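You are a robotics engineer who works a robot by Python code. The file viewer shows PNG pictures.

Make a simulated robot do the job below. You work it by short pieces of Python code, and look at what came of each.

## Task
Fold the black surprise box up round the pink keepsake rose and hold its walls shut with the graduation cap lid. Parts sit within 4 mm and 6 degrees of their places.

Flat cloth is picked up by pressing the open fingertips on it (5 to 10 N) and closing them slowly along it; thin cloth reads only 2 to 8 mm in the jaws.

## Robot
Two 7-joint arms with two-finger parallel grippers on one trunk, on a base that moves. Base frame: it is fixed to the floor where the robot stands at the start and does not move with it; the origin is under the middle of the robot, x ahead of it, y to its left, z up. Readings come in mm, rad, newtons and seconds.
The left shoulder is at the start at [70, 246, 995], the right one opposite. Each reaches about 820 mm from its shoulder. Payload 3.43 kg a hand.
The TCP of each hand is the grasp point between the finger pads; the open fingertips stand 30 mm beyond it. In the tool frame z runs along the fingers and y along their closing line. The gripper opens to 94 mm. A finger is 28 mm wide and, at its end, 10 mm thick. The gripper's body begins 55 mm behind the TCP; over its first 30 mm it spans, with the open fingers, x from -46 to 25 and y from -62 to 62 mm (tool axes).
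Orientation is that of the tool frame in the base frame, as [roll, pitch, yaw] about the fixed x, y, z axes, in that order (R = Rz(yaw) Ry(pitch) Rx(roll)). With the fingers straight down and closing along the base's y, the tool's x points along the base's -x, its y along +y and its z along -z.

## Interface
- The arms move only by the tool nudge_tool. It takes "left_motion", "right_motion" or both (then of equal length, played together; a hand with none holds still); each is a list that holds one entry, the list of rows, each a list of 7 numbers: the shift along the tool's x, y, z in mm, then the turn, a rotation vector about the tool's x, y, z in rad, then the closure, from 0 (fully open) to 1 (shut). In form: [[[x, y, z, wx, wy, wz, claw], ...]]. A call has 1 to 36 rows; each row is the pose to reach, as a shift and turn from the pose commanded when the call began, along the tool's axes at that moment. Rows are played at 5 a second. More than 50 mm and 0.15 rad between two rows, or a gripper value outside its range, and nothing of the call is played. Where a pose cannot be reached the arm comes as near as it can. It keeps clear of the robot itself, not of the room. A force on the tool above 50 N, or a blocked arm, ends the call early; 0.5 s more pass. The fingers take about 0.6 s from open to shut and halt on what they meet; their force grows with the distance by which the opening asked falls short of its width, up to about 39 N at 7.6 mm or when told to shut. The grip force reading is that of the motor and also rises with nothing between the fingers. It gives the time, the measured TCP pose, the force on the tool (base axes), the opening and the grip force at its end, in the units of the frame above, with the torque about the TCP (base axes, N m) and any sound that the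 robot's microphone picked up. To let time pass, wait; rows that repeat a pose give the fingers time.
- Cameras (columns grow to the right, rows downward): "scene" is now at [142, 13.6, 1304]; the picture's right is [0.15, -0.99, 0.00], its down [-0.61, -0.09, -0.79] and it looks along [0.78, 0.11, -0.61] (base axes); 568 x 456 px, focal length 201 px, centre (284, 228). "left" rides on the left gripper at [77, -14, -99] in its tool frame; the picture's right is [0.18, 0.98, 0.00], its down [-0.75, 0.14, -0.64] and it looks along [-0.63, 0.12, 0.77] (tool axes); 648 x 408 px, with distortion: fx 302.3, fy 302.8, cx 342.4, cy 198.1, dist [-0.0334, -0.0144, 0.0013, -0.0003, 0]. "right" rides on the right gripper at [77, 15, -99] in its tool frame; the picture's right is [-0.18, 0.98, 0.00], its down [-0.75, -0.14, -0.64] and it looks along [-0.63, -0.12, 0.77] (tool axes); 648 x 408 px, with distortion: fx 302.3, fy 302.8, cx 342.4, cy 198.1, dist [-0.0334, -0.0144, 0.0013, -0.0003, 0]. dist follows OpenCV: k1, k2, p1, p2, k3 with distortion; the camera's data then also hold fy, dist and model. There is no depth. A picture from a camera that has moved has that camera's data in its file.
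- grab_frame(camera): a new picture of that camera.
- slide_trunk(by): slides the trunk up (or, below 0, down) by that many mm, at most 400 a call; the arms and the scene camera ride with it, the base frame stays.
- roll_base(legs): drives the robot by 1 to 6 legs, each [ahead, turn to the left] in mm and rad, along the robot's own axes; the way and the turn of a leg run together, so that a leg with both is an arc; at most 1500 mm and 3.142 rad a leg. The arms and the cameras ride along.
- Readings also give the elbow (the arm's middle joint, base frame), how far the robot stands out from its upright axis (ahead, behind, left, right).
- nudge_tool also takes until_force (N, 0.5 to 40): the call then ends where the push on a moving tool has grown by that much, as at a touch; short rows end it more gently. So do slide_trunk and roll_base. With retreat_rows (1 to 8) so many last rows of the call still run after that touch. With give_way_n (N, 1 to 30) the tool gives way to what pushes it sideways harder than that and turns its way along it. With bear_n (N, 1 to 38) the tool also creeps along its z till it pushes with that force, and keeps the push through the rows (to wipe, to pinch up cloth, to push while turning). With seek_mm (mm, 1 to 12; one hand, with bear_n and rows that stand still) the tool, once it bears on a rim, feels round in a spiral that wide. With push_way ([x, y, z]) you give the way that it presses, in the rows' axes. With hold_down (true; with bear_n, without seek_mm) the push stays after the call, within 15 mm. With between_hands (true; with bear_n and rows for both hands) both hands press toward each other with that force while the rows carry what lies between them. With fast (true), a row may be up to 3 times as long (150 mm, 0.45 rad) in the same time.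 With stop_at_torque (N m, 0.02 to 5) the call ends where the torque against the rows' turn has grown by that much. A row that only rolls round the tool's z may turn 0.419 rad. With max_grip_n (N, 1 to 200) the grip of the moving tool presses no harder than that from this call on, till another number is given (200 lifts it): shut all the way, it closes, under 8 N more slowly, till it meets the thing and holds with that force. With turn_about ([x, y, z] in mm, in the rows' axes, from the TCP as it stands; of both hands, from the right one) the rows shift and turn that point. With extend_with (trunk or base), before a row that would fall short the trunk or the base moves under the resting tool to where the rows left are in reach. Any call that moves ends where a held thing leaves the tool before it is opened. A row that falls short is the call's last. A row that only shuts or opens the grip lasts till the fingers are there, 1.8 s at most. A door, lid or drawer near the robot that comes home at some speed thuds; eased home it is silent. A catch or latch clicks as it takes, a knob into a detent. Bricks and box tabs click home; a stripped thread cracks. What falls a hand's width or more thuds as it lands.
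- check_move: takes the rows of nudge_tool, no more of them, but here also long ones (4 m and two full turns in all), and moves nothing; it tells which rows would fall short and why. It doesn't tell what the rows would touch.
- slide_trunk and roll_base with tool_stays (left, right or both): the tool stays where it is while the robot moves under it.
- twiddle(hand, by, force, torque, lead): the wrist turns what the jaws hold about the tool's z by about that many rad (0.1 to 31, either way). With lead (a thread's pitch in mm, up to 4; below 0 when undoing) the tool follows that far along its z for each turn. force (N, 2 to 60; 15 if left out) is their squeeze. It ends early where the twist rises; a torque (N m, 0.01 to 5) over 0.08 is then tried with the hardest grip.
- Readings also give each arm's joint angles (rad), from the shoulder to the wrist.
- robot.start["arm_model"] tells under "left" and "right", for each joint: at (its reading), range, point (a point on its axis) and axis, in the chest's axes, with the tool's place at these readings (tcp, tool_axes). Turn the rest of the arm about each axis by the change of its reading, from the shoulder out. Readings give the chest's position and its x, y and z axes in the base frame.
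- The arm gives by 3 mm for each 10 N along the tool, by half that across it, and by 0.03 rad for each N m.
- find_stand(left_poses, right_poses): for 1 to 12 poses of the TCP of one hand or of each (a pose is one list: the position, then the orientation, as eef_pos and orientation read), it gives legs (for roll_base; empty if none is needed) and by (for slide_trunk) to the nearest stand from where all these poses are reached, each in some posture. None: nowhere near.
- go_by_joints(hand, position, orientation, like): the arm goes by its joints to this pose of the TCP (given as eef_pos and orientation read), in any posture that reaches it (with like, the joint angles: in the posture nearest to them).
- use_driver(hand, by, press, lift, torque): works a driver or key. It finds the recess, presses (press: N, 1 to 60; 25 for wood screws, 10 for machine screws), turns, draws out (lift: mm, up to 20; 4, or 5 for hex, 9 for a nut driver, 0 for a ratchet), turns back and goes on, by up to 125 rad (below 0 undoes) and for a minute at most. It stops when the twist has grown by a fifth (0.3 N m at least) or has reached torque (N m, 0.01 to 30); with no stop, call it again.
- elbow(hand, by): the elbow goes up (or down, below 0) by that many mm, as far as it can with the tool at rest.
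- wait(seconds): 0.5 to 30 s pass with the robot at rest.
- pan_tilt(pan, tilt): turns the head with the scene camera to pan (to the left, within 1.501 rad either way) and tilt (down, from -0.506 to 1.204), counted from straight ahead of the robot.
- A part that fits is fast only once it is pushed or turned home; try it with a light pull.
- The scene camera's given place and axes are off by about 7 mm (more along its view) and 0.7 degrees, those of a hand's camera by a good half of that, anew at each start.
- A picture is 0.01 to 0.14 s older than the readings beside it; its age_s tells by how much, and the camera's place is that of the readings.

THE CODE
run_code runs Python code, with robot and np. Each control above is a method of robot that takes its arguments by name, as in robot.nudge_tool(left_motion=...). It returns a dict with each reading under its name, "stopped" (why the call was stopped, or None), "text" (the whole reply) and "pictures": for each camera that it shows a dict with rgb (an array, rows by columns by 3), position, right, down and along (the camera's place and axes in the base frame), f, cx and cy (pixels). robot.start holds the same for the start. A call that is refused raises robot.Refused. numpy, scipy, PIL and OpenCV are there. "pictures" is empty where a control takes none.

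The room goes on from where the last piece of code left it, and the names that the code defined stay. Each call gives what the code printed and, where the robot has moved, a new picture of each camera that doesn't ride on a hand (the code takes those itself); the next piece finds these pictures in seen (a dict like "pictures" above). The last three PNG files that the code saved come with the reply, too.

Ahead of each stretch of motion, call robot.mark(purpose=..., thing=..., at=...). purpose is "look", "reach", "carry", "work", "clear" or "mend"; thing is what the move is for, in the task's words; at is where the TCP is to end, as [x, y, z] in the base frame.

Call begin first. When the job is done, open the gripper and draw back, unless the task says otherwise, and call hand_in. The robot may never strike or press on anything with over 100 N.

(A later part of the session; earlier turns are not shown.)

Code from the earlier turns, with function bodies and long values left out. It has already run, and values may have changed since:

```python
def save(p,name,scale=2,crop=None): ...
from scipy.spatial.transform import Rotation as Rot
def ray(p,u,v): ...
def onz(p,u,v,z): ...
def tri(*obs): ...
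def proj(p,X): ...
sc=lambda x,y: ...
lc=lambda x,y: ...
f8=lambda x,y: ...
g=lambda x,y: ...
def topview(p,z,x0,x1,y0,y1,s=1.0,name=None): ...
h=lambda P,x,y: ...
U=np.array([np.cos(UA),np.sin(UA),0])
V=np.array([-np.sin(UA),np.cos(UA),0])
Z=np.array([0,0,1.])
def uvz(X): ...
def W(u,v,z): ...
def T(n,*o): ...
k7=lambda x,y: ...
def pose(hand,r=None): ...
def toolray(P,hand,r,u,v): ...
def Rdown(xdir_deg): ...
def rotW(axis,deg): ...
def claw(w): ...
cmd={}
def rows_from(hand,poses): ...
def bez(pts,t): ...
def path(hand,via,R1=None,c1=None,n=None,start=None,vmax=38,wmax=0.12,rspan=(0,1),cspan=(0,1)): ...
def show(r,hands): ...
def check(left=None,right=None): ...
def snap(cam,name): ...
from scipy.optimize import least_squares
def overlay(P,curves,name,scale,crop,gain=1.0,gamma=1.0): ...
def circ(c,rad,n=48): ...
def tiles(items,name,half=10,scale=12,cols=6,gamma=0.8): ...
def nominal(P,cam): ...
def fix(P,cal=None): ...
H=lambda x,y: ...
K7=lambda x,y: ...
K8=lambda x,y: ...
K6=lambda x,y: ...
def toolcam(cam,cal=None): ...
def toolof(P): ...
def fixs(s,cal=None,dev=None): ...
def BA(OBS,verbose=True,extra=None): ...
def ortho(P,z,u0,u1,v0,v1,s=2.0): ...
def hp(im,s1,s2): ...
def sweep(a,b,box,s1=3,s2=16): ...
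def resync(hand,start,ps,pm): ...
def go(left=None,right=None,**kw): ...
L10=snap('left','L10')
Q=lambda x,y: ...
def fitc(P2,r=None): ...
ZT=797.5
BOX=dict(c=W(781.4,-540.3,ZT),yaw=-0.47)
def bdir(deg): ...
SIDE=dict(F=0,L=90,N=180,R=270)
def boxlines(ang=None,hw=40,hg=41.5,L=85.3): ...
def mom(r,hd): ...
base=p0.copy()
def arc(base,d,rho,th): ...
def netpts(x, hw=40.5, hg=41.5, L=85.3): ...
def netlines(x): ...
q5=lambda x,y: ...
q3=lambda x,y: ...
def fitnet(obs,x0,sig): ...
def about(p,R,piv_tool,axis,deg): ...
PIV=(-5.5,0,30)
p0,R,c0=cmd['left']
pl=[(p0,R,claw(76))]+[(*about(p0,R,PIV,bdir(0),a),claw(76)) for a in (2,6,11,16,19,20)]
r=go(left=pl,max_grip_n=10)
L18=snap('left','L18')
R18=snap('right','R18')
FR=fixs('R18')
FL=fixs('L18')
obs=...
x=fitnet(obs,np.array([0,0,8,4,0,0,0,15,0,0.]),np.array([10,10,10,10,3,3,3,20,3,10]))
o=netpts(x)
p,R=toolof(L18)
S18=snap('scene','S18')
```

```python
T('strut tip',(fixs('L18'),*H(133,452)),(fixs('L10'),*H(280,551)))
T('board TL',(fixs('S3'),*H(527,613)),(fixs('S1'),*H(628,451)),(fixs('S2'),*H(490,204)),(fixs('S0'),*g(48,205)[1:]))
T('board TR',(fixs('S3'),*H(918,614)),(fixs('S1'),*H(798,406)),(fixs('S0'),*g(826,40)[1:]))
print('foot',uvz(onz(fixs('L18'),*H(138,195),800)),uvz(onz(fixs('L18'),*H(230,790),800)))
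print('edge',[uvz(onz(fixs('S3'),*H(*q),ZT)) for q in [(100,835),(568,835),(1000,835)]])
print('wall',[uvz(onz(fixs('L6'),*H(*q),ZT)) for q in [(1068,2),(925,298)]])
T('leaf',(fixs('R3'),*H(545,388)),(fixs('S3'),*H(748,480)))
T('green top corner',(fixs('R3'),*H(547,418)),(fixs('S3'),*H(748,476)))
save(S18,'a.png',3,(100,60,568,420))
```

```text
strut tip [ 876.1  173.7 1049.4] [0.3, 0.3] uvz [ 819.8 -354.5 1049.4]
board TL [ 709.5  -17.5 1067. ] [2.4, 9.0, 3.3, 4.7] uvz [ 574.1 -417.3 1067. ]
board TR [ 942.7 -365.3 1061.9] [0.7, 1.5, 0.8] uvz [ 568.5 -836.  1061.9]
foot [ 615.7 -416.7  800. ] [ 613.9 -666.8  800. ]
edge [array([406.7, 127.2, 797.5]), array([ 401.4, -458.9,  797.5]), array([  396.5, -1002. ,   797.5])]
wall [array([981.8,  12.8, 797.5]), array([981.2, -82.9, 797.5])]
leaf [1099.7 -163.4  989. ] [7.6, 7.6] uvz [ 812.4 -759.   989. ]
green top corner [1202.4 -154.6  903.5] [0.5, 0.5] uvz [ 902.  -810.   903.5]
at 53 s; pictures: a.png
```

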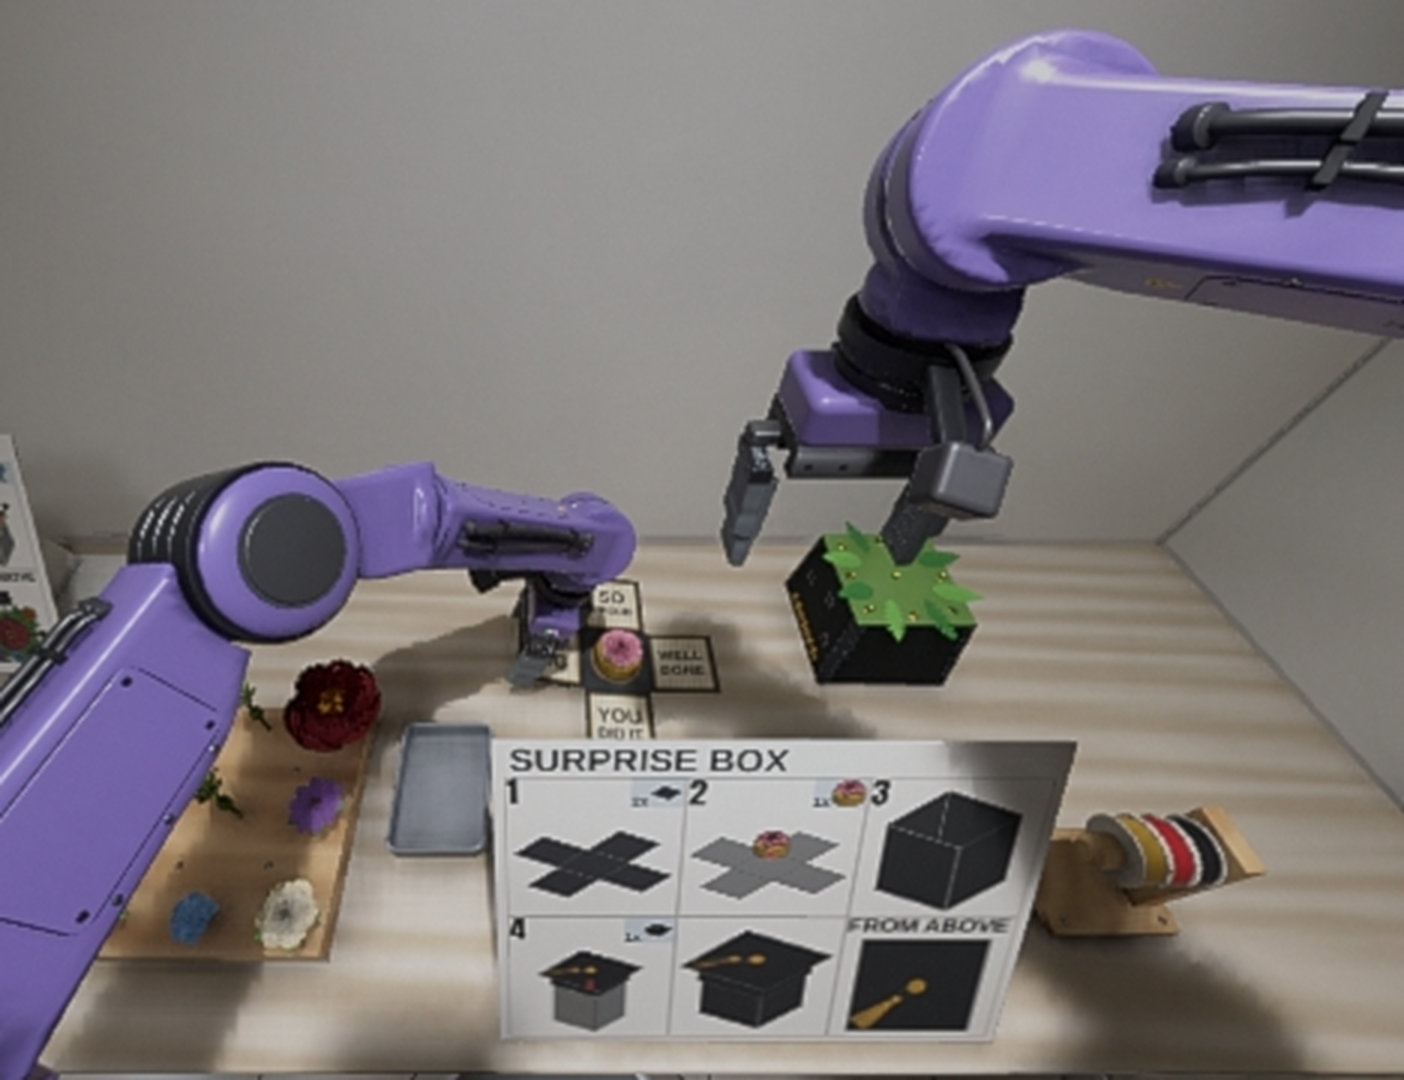

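```python
a=onz(fixs('L18'),*H(133,452),800); print('left strut foot',uvz(a), 'L10',uvz(onz(fixs('L10'),*H(95,12),800)))
def onv(P,u,v,vv):
    o,d=ray(P,u,v); return o+d*(vv-o@V)/(d@V)
print(uvz(onv(fixs('L18'),*H(0,503),a@V)),uvz(onv(fixs('L10'),*H(0,40),a@V)))
b=onz(fixs('L10'),*H(280,551),800); print('right strut',uvz(b),uvz(onv(fixs('L10'),*H(30,810),b@V)))
print('L6',uvz(onv(fixs('L6'),*H(215,680),a@V)),uvz(onv(fixs('L6'),*H(125,800),a@V)),uvz(onv(fixs('L4'),*H(272,638),a@V)),uvz(onv(fixs('L4'),*H(125,810),a@V)))
# camera box of the left hand seen from the right camera
p,R=toolof(L10)
def cube(c,Rm,hx,hy,hz):
    pts=[c+Rm@np.array([sx*hx,sy*hy,sz*hz]) for sx,sy,sz in [(-1,-1,-1),(1,-1,-1),(1,1,-1),(-1,1,-1),(-1,-1,-1),(-1,-1,1),(1,-1,1),(1,-1,-1),(1,-1,1),(1,1,1),(1,1,-1),(1,1,1),(-1,1,1),(-1,1,-1),(-1,1,1),(-1,-1,1)]]; return np.array(pts)
F=fixs('L10'); Rc=np.stack([F['right'],F['down'],F['along']],1)
overlay(fixs('R10'),[cube(F['position']-14*F['along'],Rc,15,15,14),cube(p+R@np.array([-10.5,0,-70]),R,35.5,62,15),circ(p+190*Z,50)],'a.png',4,(370,60,648,260))
```

```text
left strut foot [ 602.2 -502.5  800. ] L10 [ 603.8 -503.   800. ]
[ 589.9 -502.5  838.6] [ 598.8 -502.5  830.8]
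right strut [ 600.5 -750.9  800. ] [ 557.3 -750.9  932.6]
L6 [ 595.6 -502.5  785.8] [ 577.2 -502.5  876.6] [ 602.5 -502.5  800.9] [ 566.4 -502.5  923.1]
at 53 s; pictures: a.png
```

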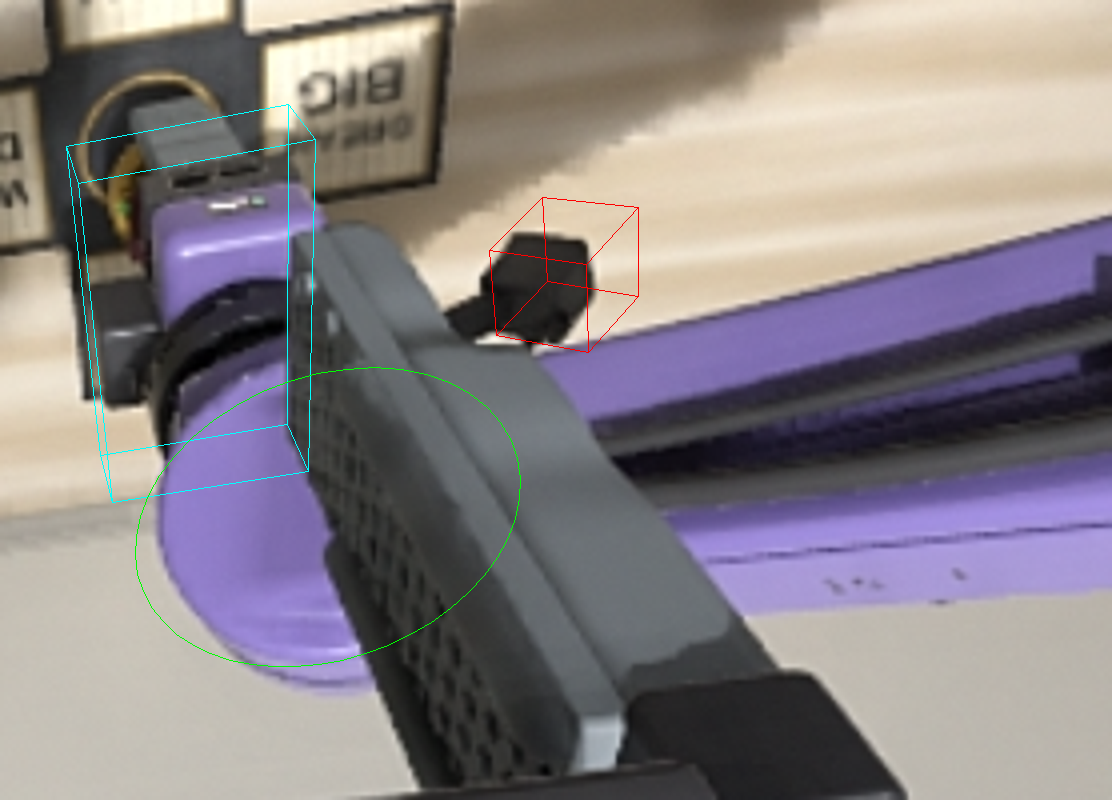

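```python
pL,RL,cL=cmd['left']; RLv=rotW(bdir(0),-20)@RL
def ease(n): x=np.arange(1,n+1)/n; return 0.4*x+0.6*x*x*(3-2*x)
pl=[]
for e in ease(9):
    q=arc(base,bdir(90),77.8,25*(1-e))+25*e*U+1.0*e*Z
    pl.append((*about(q,RLv,PIV,bdir(0),20*(1-e)),cL))
BOX['c']=W(782.6+25,-540.8,ZT)
tgt=BOX['c']+124.8*bdir(180)+(32+14)*Z
cmd['right']=[(pose('right')[0]+toolof(R18)[0])/2,toolof(R18)[1],0.0]
pr=path('right',[W(740,-600,1150),W(765,-570,930),W(700,-541,890),tgt],Rdown(180+BOX['yaw']),0.0,vmax=36)
print(len(pr),[uvz(q[0]).tolist() for q in pr]); print(check(left=pl+[pl[-1]]*(len(pr)-len(pl)),right=pr))
```

```text
16 [[652.9, -626.1, 1214.3], [665.5, -621.8, 1201.3], [679.1, -616.8, 1183.4], [692.5, -611.0, 1161.0], [704.7, -604.8, 1134.6], [715.0, -598.1, 1105.1], [722.8, -591.1, 1073.4], [728.0, -583.9, 1040.4], [730.0, -576.5, 1007.2], [728.9, -569.0, 974.6], [724.4, -561.6, 943.9], [717.1, -554.6, 916.0], [707.5, -548.5, 891.8], [697.2, -543.7, 871.7], [688.3, -540.8, 855.6], [682.8, -539.8, 843.5]]
every row is in reach
at 53 s; pictures: scene
```

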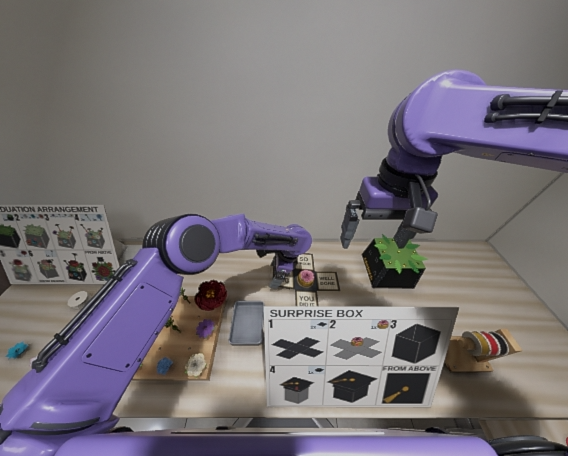

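```python
robot.mark(purpose="reach",thing="near wall of the black surprise box",at=list(tgt))
pr=path('right',[W(735,-600,1130),W(728,-560,945)],Rdown(180+BOX['yaw']),0.0,vmax=38)
r=go(left=pl,right=pr)
def segdist(a,b,c,d):
    t=np.linspace(0,1,60)[:,None]; A=a+t*(b-a); Bq=c+t*(d-c); return np.linalg.norm(A[:,None]-Bq[None],axis=2).min().round(0)
BT=(W(573,-415,1067),W(568,-838,1064))
def clear(r):
    ch=np.array(r['chest position']); ax=np.array(r['chest axes'])
    for hd,sg in(('left',1),('right',-1)):
        sh=ch+70*ax[0]+sg*246*ax[1]; p,R=pose(hd,r); wr=p-190*R[:,2]; el=np.array(r[hd+'_elbow'])
        print(hd,'board clearance (axis): upper',segdist(sh,el,*BT),'fore',segdist(el,wr,*BT),'hand',segdist(wr,p,*BT))
clear(r)
L19=snap('left','L19'); R19=snap('right','R19')
overlay(fixs('L19'),boxlines(),'b.png',3,(150,0,550,300),gamma=0.8)
overlay(fixs('R19'),boxlines(),'c.png',2,(0,0,648,408),gamma=0.8)
```

```text
left uvz [ 807.9 -414.6  829.7] err [ 1.   0.9 -0.9] rot err [-0.02  0.02  0.13] F [-0.3 -0.1  0.9] w 80.7 gf 10.0 elb [ 618.6 -228.1 1220.3] q [1.745, 0.009, 0.689, 1.19, -0.679, -1.03, -0.433]
right uvz [ 727.4 -561.3  945.1] err [-0.6 -1.3  0.1] rot err [0.02 0.01 0.05] F [ 0.2 -0.5 -0.3] w 93.9 gf 0.0 elb [ 572.1 -782.4 1329.1] q [2.152, 0.365, 0.73, 1.831, -0.798, -1.072, 1.349]
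stopped None ["left joints allow a turn about the tool's z of: [2.793, -3.142]", "right joints allow a turn about the tool's z of: [2.443, -4.712]"] chest z 1193.2 t 55.6
left board clearance (axis): upper 242.0 fore 177.0 hand 240.0
right board clearance (axis): upper 230.0 fore 166.0 hand 156.0
at 56 s; pictures: scene, b.png, c.png
```

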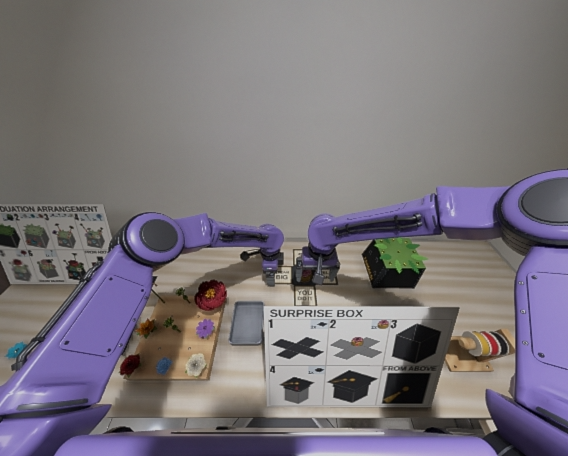

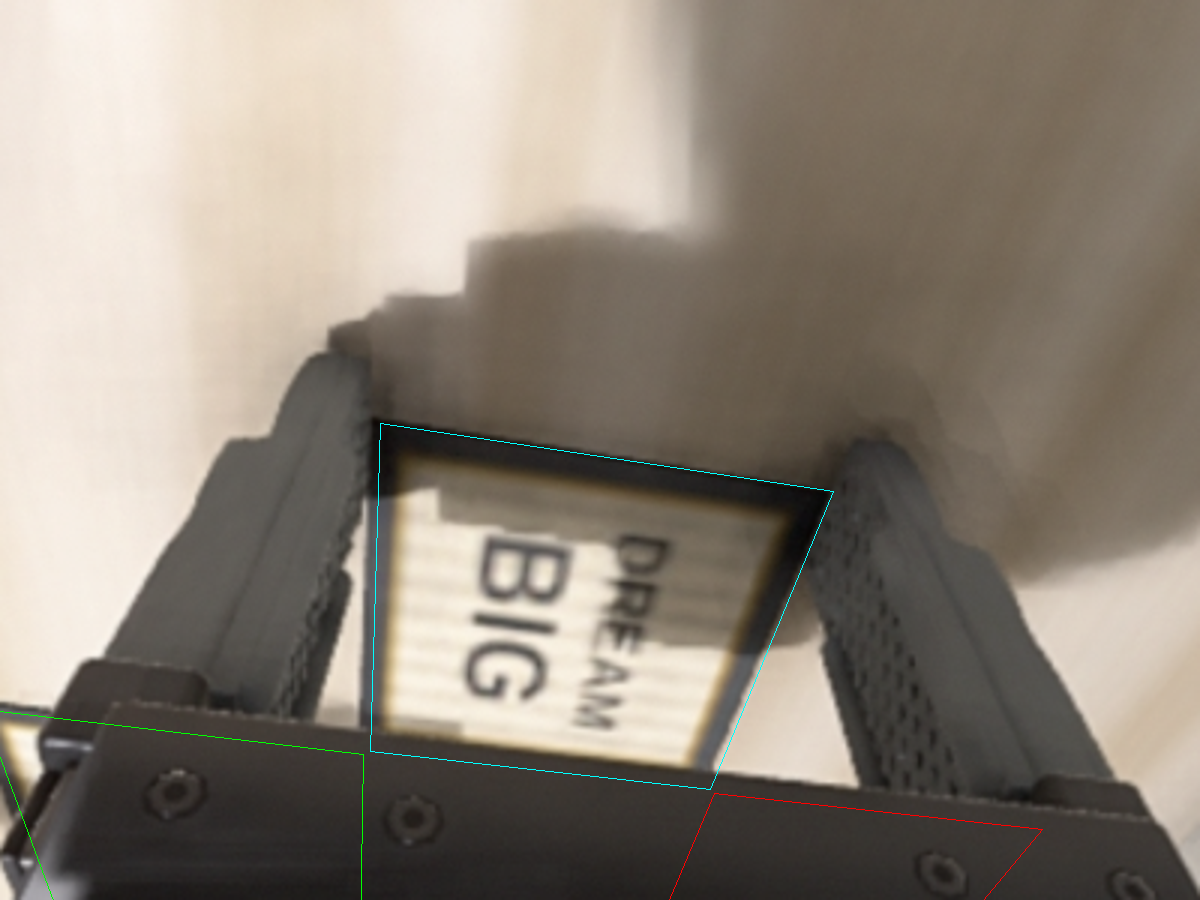

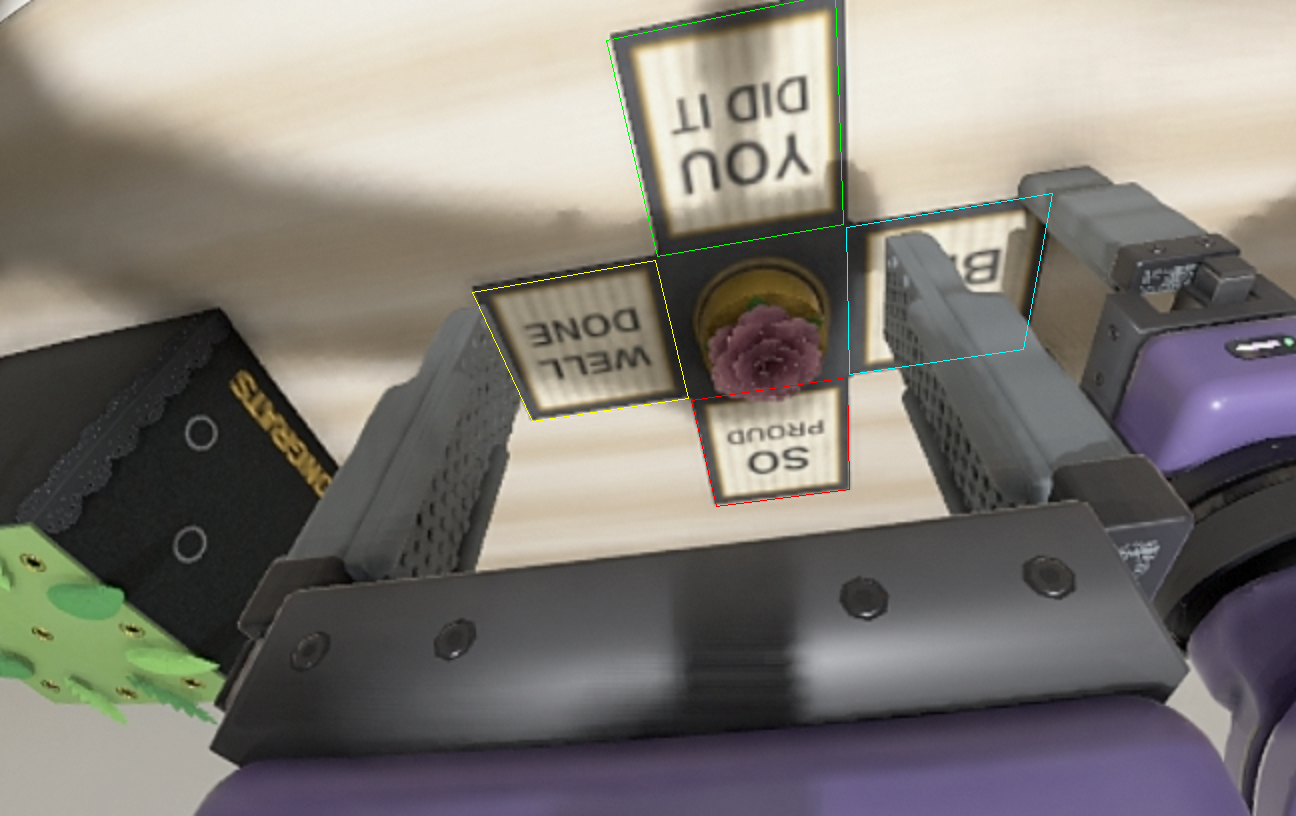

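```python
FR=fixs('R19')
obs=[(FR,'Nt+',H(610,35)),(FR,'Rt-',H(472,288)),(FR,'Rt+',H(533,419)),(FR,'Ft-',H(716,506)),(FR,'Ft+',H(851,489)),(FR,'Nh+',H(660,252)),(FR,'Nh-',H(847,221))]
x=fitnet(obs,np.zeros(10),np.array([10,10,2,.1,.1,3,.1,.1,.1,.1]))
BOX['c']=BOX['c']+x[0]*U+x[1]*V; BOX['yaw']+=x[5]; print(uvz(BOX['c']),BOX['yaw'])
robot.mark(purpose="work",thing="black surprise box, held down by its left wall",at=list(cmd['left'][0]))
p0,R,c0=cmd['left']
r=go(left=[(p0-0.8*Z,R,c0)]*3,bear_n=4,hold_down=True,max_grip_n=12); print(mom(r,'left'),r.get('left_mean force'))
cmd['left'][0][2]=828.8
tgt=BOX['c']+124.8*bdir(180)+(32.3+5)*Z
robot.mark(purpose="reach",thing="near wall of the black surprise box",at=list(tgt))
pr=path('right',[W(700,-545,905),tgt+25*Z,tgt],Rdown(180+BOX['yaw']),0.0,vmax=26)
r=go(right=pr); clear(r); print(r['left_contact_force'],r['left_grip_width'])
R20=snap('right','R20'); print(uvz(toolof(R20)[0]))
overlay(fixs('R20'),boxlines(),'c.png',3,(150,0,550,300),gamma=0.8)
```

```text
fit [-1.4  1.2  0.3 -0.  -0.  -0.4  0.   0.   0.   0. ] res [[-0.2, -0.4], [0.5, -0.2], [-0.2, 0.3], [0.0, -0.6], [-0.1, -0.4], [-0.4, 0.7], [0.4, 0.5]]
[ 806.2 -539.6  797.5] -0.8477611343810532
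left uvz [ 807.9 -414.7  829.5] err [ 1.1  0.8 -0.3] rot err [ 0.11 -0.18  0.01] F [-1.5  1.3  6.2] w 80.6 gf 10.2 elb [ 618.6 -228.1 1220.3] q [1.744, 0.009, 0.688, 1.19, -0.682, -1.025, -0.433]
stopped None ["left joints allow a turn about the tool's z of: [2.793, -3.142]"] chest z 1193.3 t 56.4
[-27.8  -5.1  30. ] [-1.0, 0.89, 3.62]
right uvz [ 680.4 -537.5  834.5] err [-1.   0.3 -0.3] rot err [0.11 0.   0.43] F [ 0.2  0.2 -0.3] w 93.9 gf 0.0 elb [ 600.7 -737.6 1283.8] q [1.972, 0.187, 0.618, 1.854, -1.089, -0.771, 1.525]
stopped None ["right joints allow a turn about the tool's z of: [2.269, -4.712]"] chest z 1192.1 t 58.4
left board clearance (axis): upper 242.0 fore 177.0 hand 240.0
right board clearance (axis): upper 198.0 fore 92.0 hand 116.0
[-0.5, -0.4, 4.7] 80.7
[ 680.4 -539.1  834.8]
at 58 s; pictures: scene, c.png
```

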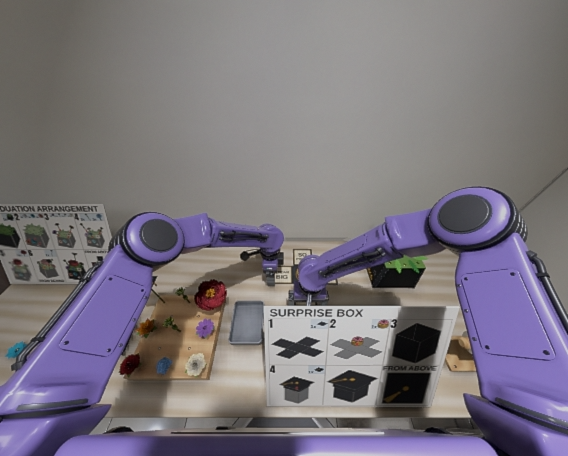

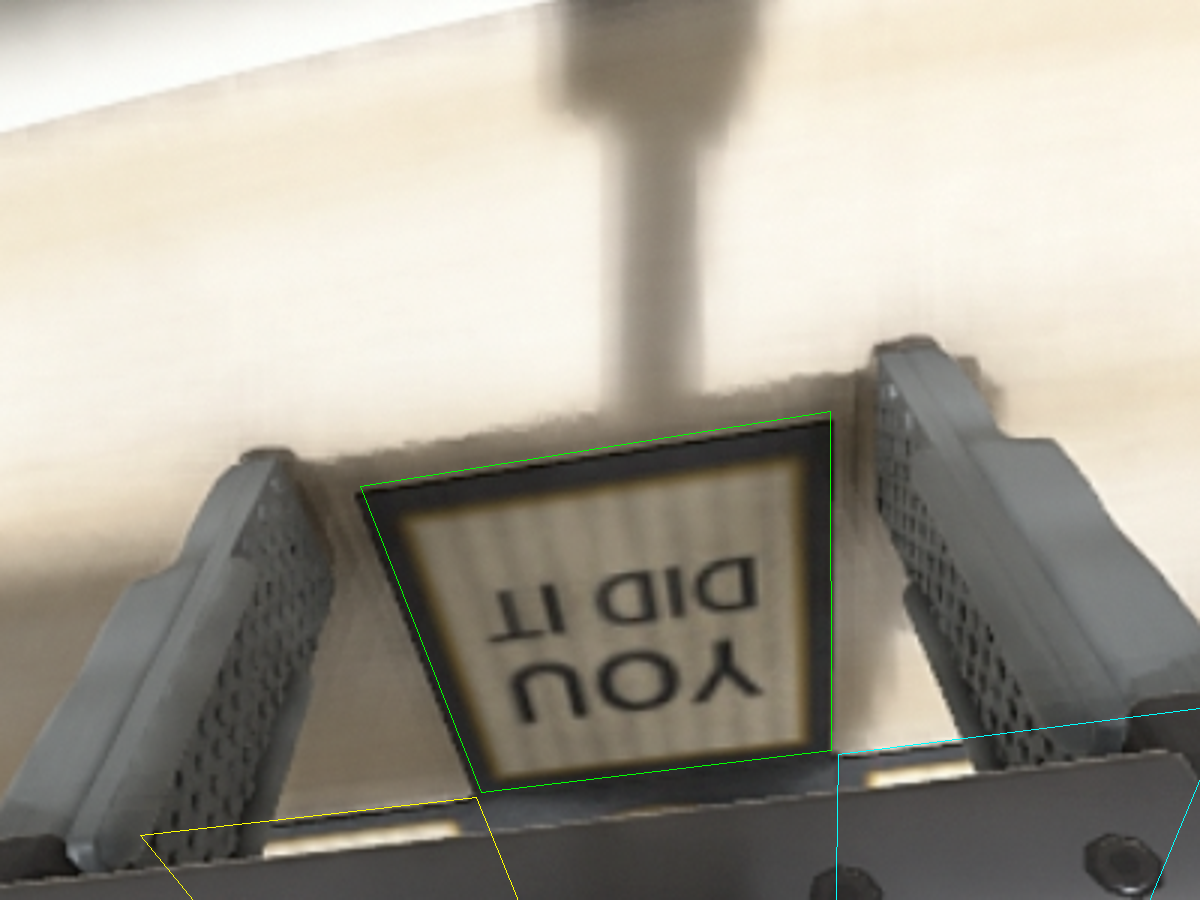

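```python
FR=fixs('R20'); p,R=toolof(R20)
for q in (q3(354,493),q3(831,419)): X=onz(FR,*q,ZT); print(uvz(X),(R.T@(X-p)).round(1))
p0,R,c0=cmd['right']; R2=rotW(Z,-0.3)@R; p1=p0+0.8*U
r=go(right=[(p1-2.5*Z,R2,c0),(p1-4.5*Z,R2,claw(90)),(p1-4.5*Z,R2,claw(88)),(p1-4.5*Z,R2,claw(88)),(p1-4.5*Z,R2,claw(88))],bear_n=5,max_grip_n=7)
print(mom(r,'right'),r.get('right_mean force'),r['left_contact_force'])
```

```text
[ 680.  -579.4  797.5] [  0.2 -40.4  37.3]
[ 681.4 -497.7  797.5] [-0.5 41.3 37.4]
right uvz [ 680.7 -539.3  828.9] err [-1.5 -1.5 -1.4] rot err [0.02 0.01 0.27] F [ 0.2 -0.3  5. ] w 87.8 gf 0.1 elb [ 602.9 -732.8 1280.7] q [1.96, 0.178, 0.611, 1.84, -1.091, -0.763, 1.527]
stopped None ["right joints allow a turn about the tool's z of: [2.269, -4.712]"] chest z 1192.1 t 59.5
[51.1 74.1  0. ] [-0.11, -2.91, 8.07] [-2.2, 0.7, 6.8]
at 60 s; pictures: scene
```

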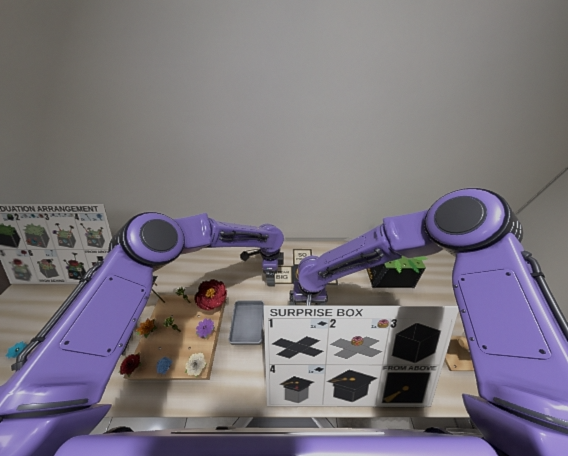

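```python
p0,R,c0=cmd['right']; p0=p0.copy(); p0[2]=828.5; cmd['right'][0]=p0
r=go(right=[(p0,R,claw(w)) for w in (84,80,77,77,77)],bear_n=3,max_grip_n=6)
print(mom(r,'right'),r.get('right_mean force'))
if r['right_grip_width']>79.5:
    p0=p0.copy(); p0[2]=828.8; cmd['right']=[p0,R,claw(77)]
    baseN=p0.copy(); baseN[2]=829.6; dN=bdir(180)
    robot.mark(purpose="work",thing="near wall of the black surprise box",at=list(arc(baseN,dN,80,90)))
    def foldpose(base,d,th,s,L=85.3):
        # the wall's tip sits on the fingertip plane at first; s is how far it has slid into the pads
        a=np.deg2rad(th); return base-L*d+(L-s)*(np.cos(a)*d+np.sin(a)*Z)
    r=go(right=[(foldpose(baseN,dN,th,s),R,claw(77)) for th,s in ((1,0),(4,.2),(9,.5),(15,1),(22,1.5),(30,2.5))],max_grip_n=4)
    print(mom(r,'right'),r['left_contact_force'],r['left_grip_width'])
R21=snap('right','R21'); L21=snap('left','L21'); print(uvz(toolof(R21)[0]))
overlay(fixs('R21'),boxlines(dict(N=30),40.5),'c.png',3,(150,0,550,300),gamma=0.8)
overlay(fixs('L21'),boxlines(dict(N=30),40.5),'b.png',2,(0,0,648,408),gamma=0.8)
```

```text
right uvz [ 682.  -537.8  831.1] err [-0.3  0.   2.6] rot err [0.02 0.01 0.27] F [-1.2  0.4  1.8] w 80.7 gf 7.4 elb [ 601.4 -734.4 1279.5] q [1.962, 0.175, 0.613, 1.84, -1.087, -0.763, 1.529]
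stopped None ["right joints allow a turn about the tool's z of: [2.269, -4.712]"] chest z 1192.1 t 60.8
[ 14.5  38.6 -20. ] [-0.39, -0.77, 3.14]
right uvz [ 694.8 -537.5  872.2] err [-1.1  0.5  1.2] rot err [-0.23 -0.02  0.21] F [-1.9 -1.2 -0.2] w 80.8 gf 5.1 elb [ 591.6 -744.9 1303.1] q [2.047, 0.216, 0.651, 1.854, -0.962, -0.853, 1.464]
stopped None ["right joints allow a turn about the tool's z of: [2.443, -4.712]"] chest z 1192.1 t 62.6
[-48.8  70.1   0. ] [0.4, 1.4, 3.4] 80.7
[ 694.3 -538.   871.6]
at 63 s; pictures: scene, c.png, b.png
```

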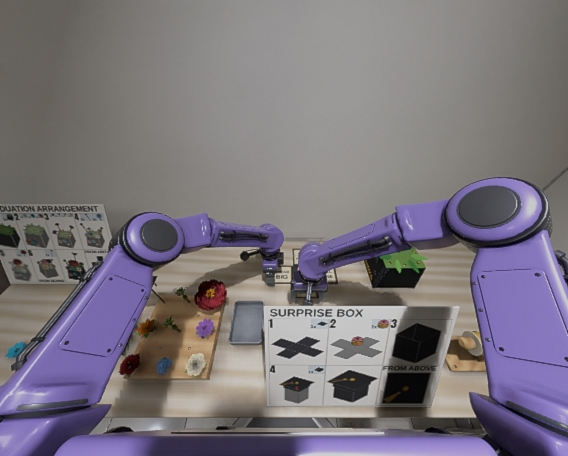

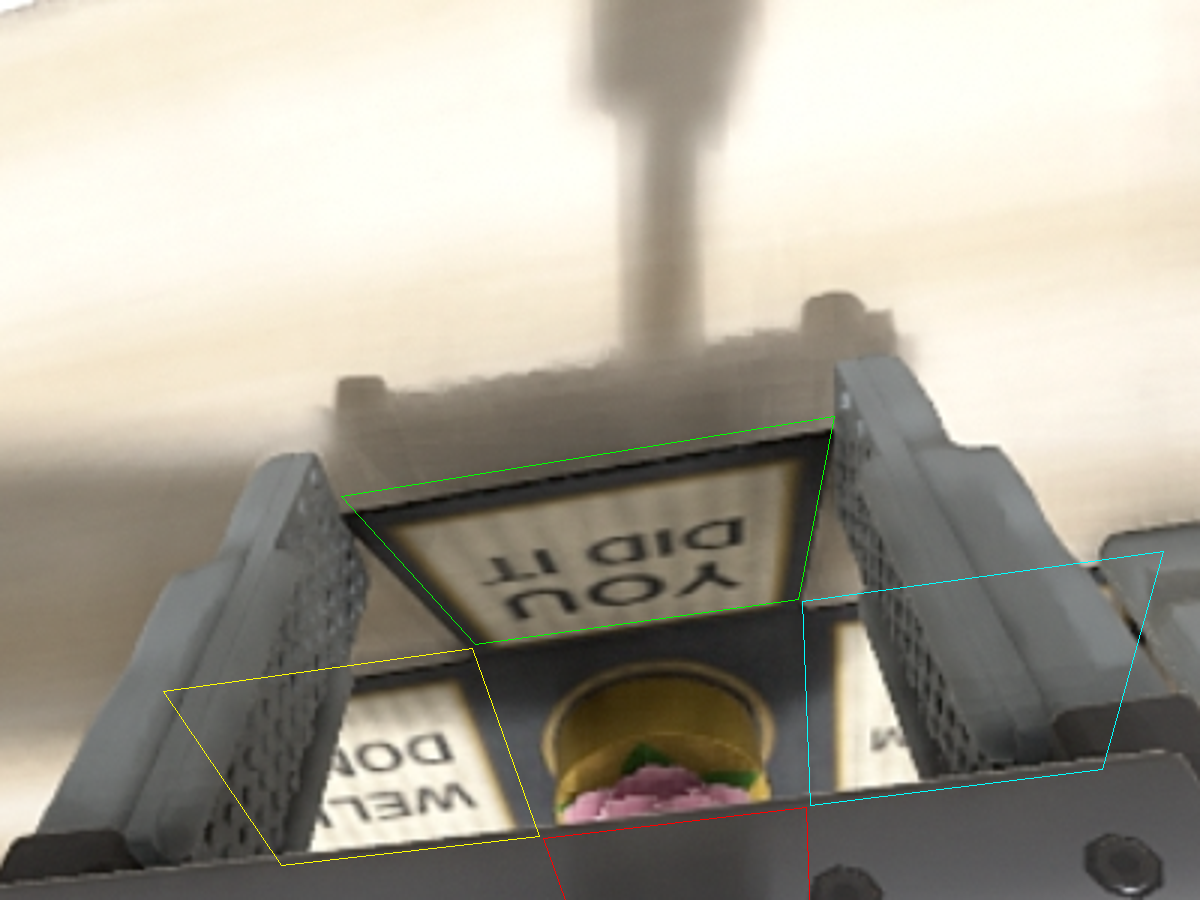

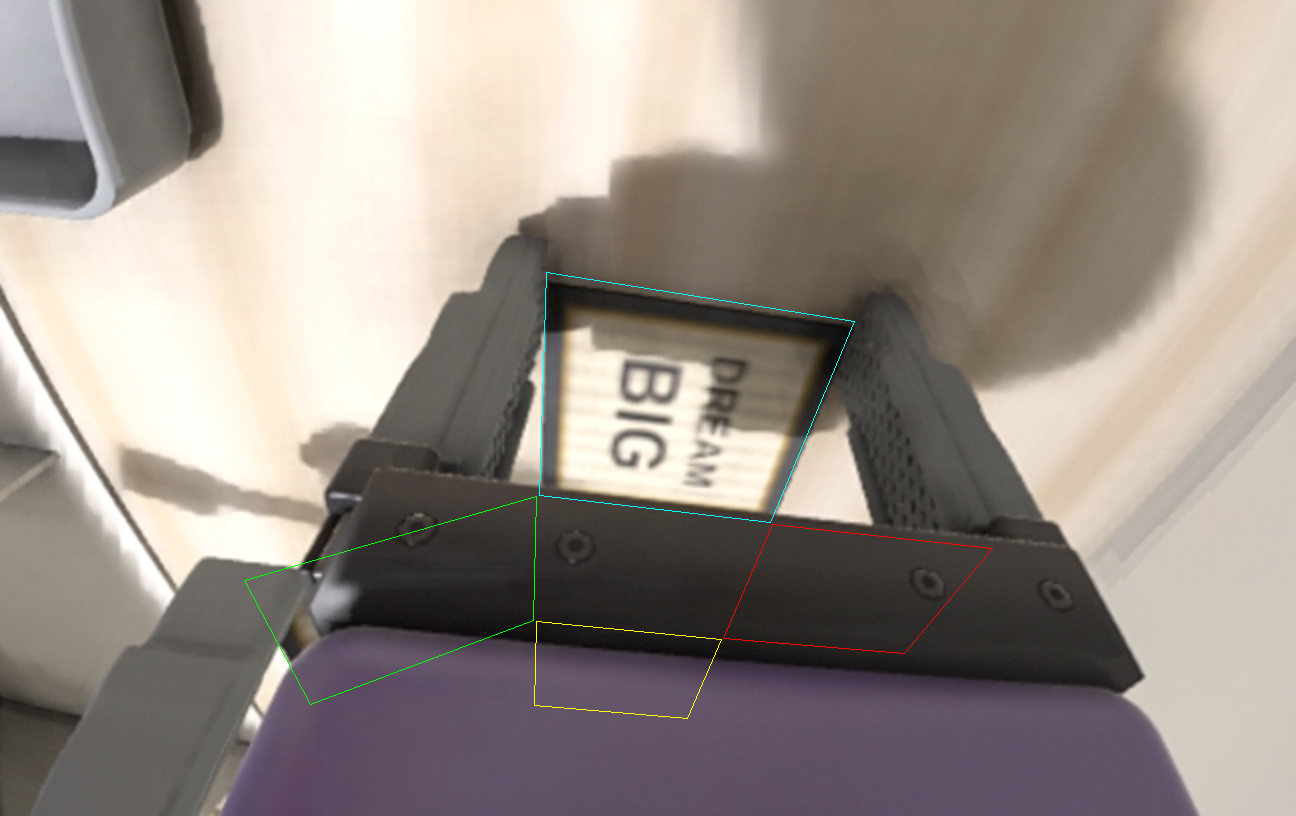

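```python
R=cmd['right'][1]
r=go(right=[(foldpose(baseN,dN,th,s),R,claw(77)) for th,s in ((36,3),(43,4.5),(50,6),(58,8),(65,10))],max_grip_n=3)
print(mom(r,'right'),r['left_contact_force'],r['left_grip_width'])
R22=snap('right','R22'); L22=snap('left','L22'); print(uvz(toolof(R22)[0]))
overlay(fixs('R22'),boxlines(dict(N=65),40.5),'c.png',3,(150,0,550,300),gamma=0.8)
overlay(fixs('L22'),boxlines(dict(N=65),40.5),'b.png',2,(0,0,648,408),gamma=0.8)
```

```text
right uvz [ 733.5 -539.9  899.6] err [-2.2 -1.3  1.8] rot err [-0.3   0.08  0.21] F [-3.7 -1.3  6.6] w 81.0 gf 5.3 elb [ 589.  -751.5 1302.9] q [2.044, 0.248, 0.705, 1.728, -0.831, -0.99, 1.354]
stopped None ["right joints allow a turn about the tool's z of: [1.571, -4.014]"] chest z 1192.0 t 64.1
[-122.9  121.2   10. ] [-0.1, 2.4, 4.2] 80.7
[ 733.9 -540.4  899.3]
at 64 s; pictures: scene, c.png, b.png
```

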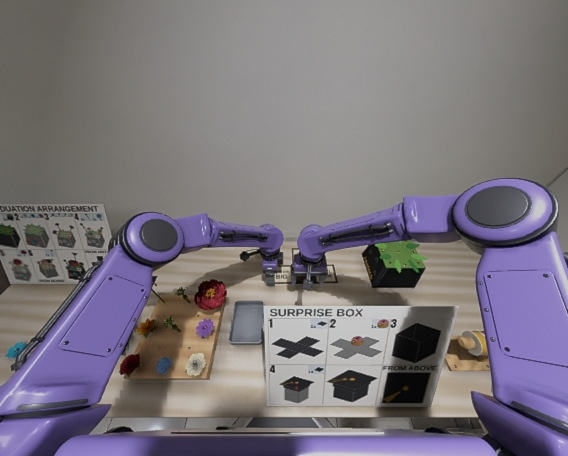

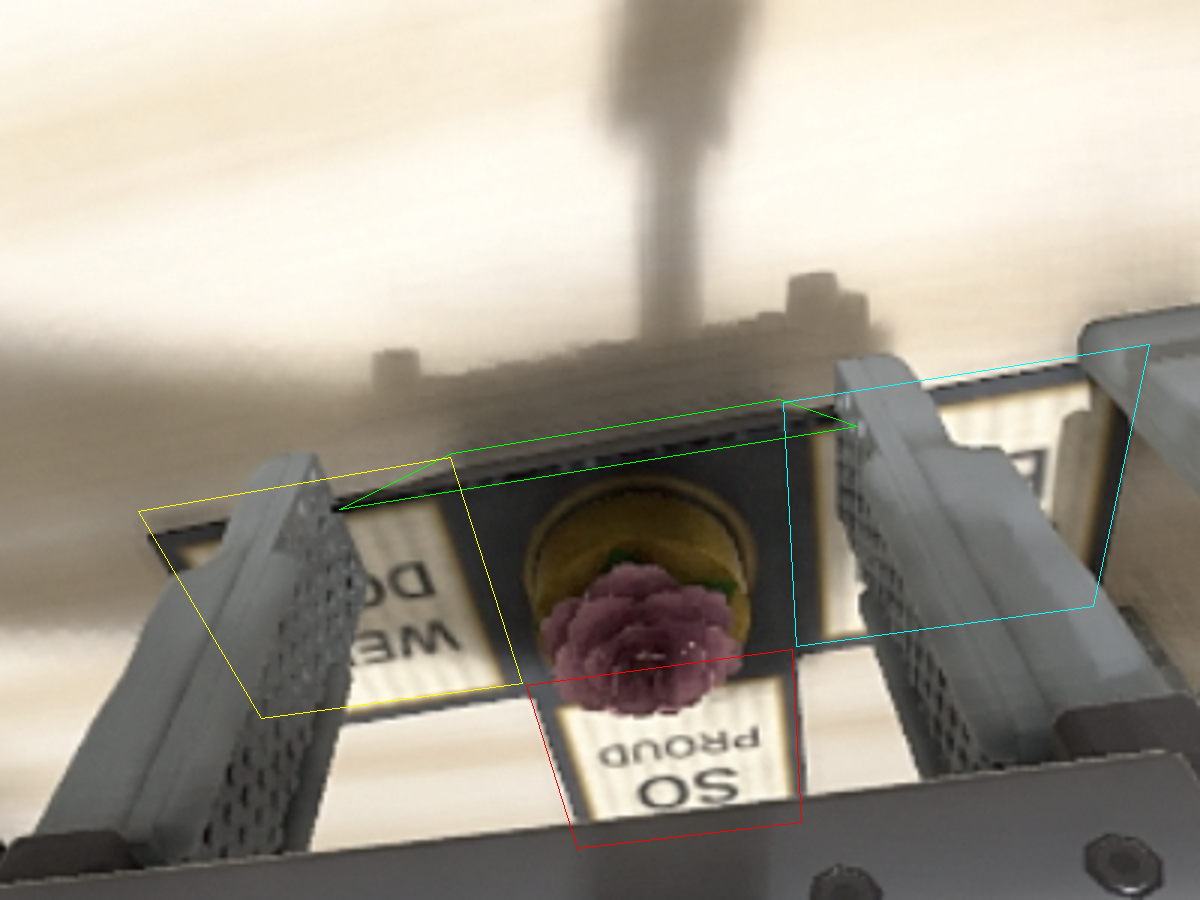

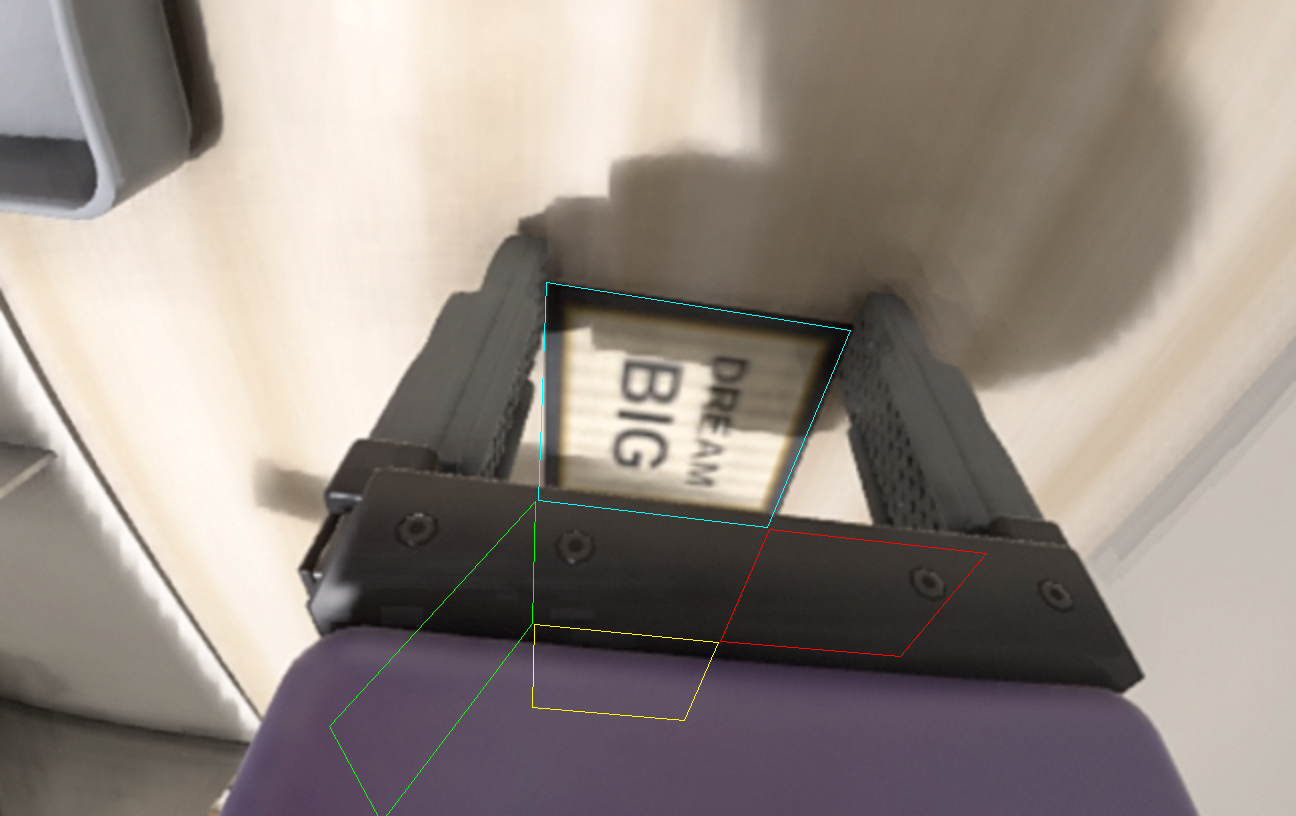

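```python
FR=fixs('R22')
obs=[(FR,'Rt-',q3(145,537)),(FR,'Rh+',q3(535,698)),(FR,'Fh+',q3(803,657)),(FR,'Lh+',q3(790,414))]
x=fitnet(obs,np.zeros(10),np.array([10,10,.5,.1,.1,3,.1,.1,.1,.1]))
x[8]=60
overlay(FR,netlines(x),'a.png',6,(240,110,450,260),gamma=0.6)
overlay(FR,[],'b.png',6,(240,110,450,260),gamma=0.6)
p,R=toolof(R22); o=netpts(x); print([(R.T@(o[k]-p)).round(1) for k in('Nt+','Nt-')])
```

```text
fit [ 3.8  1.3  1.  -0.1  0.   1.5 -0.   0.   0.   0. ] res [[1.9, -0.6], [-0.5, -0.6], [-0.3, 0.1], [-1.2, 0.0]]
[array([  6.8, -39.4,  26.9]), array([ 9.2, 41.6, 26.8])]
at 64 s; pictures: a.png, b.png
```

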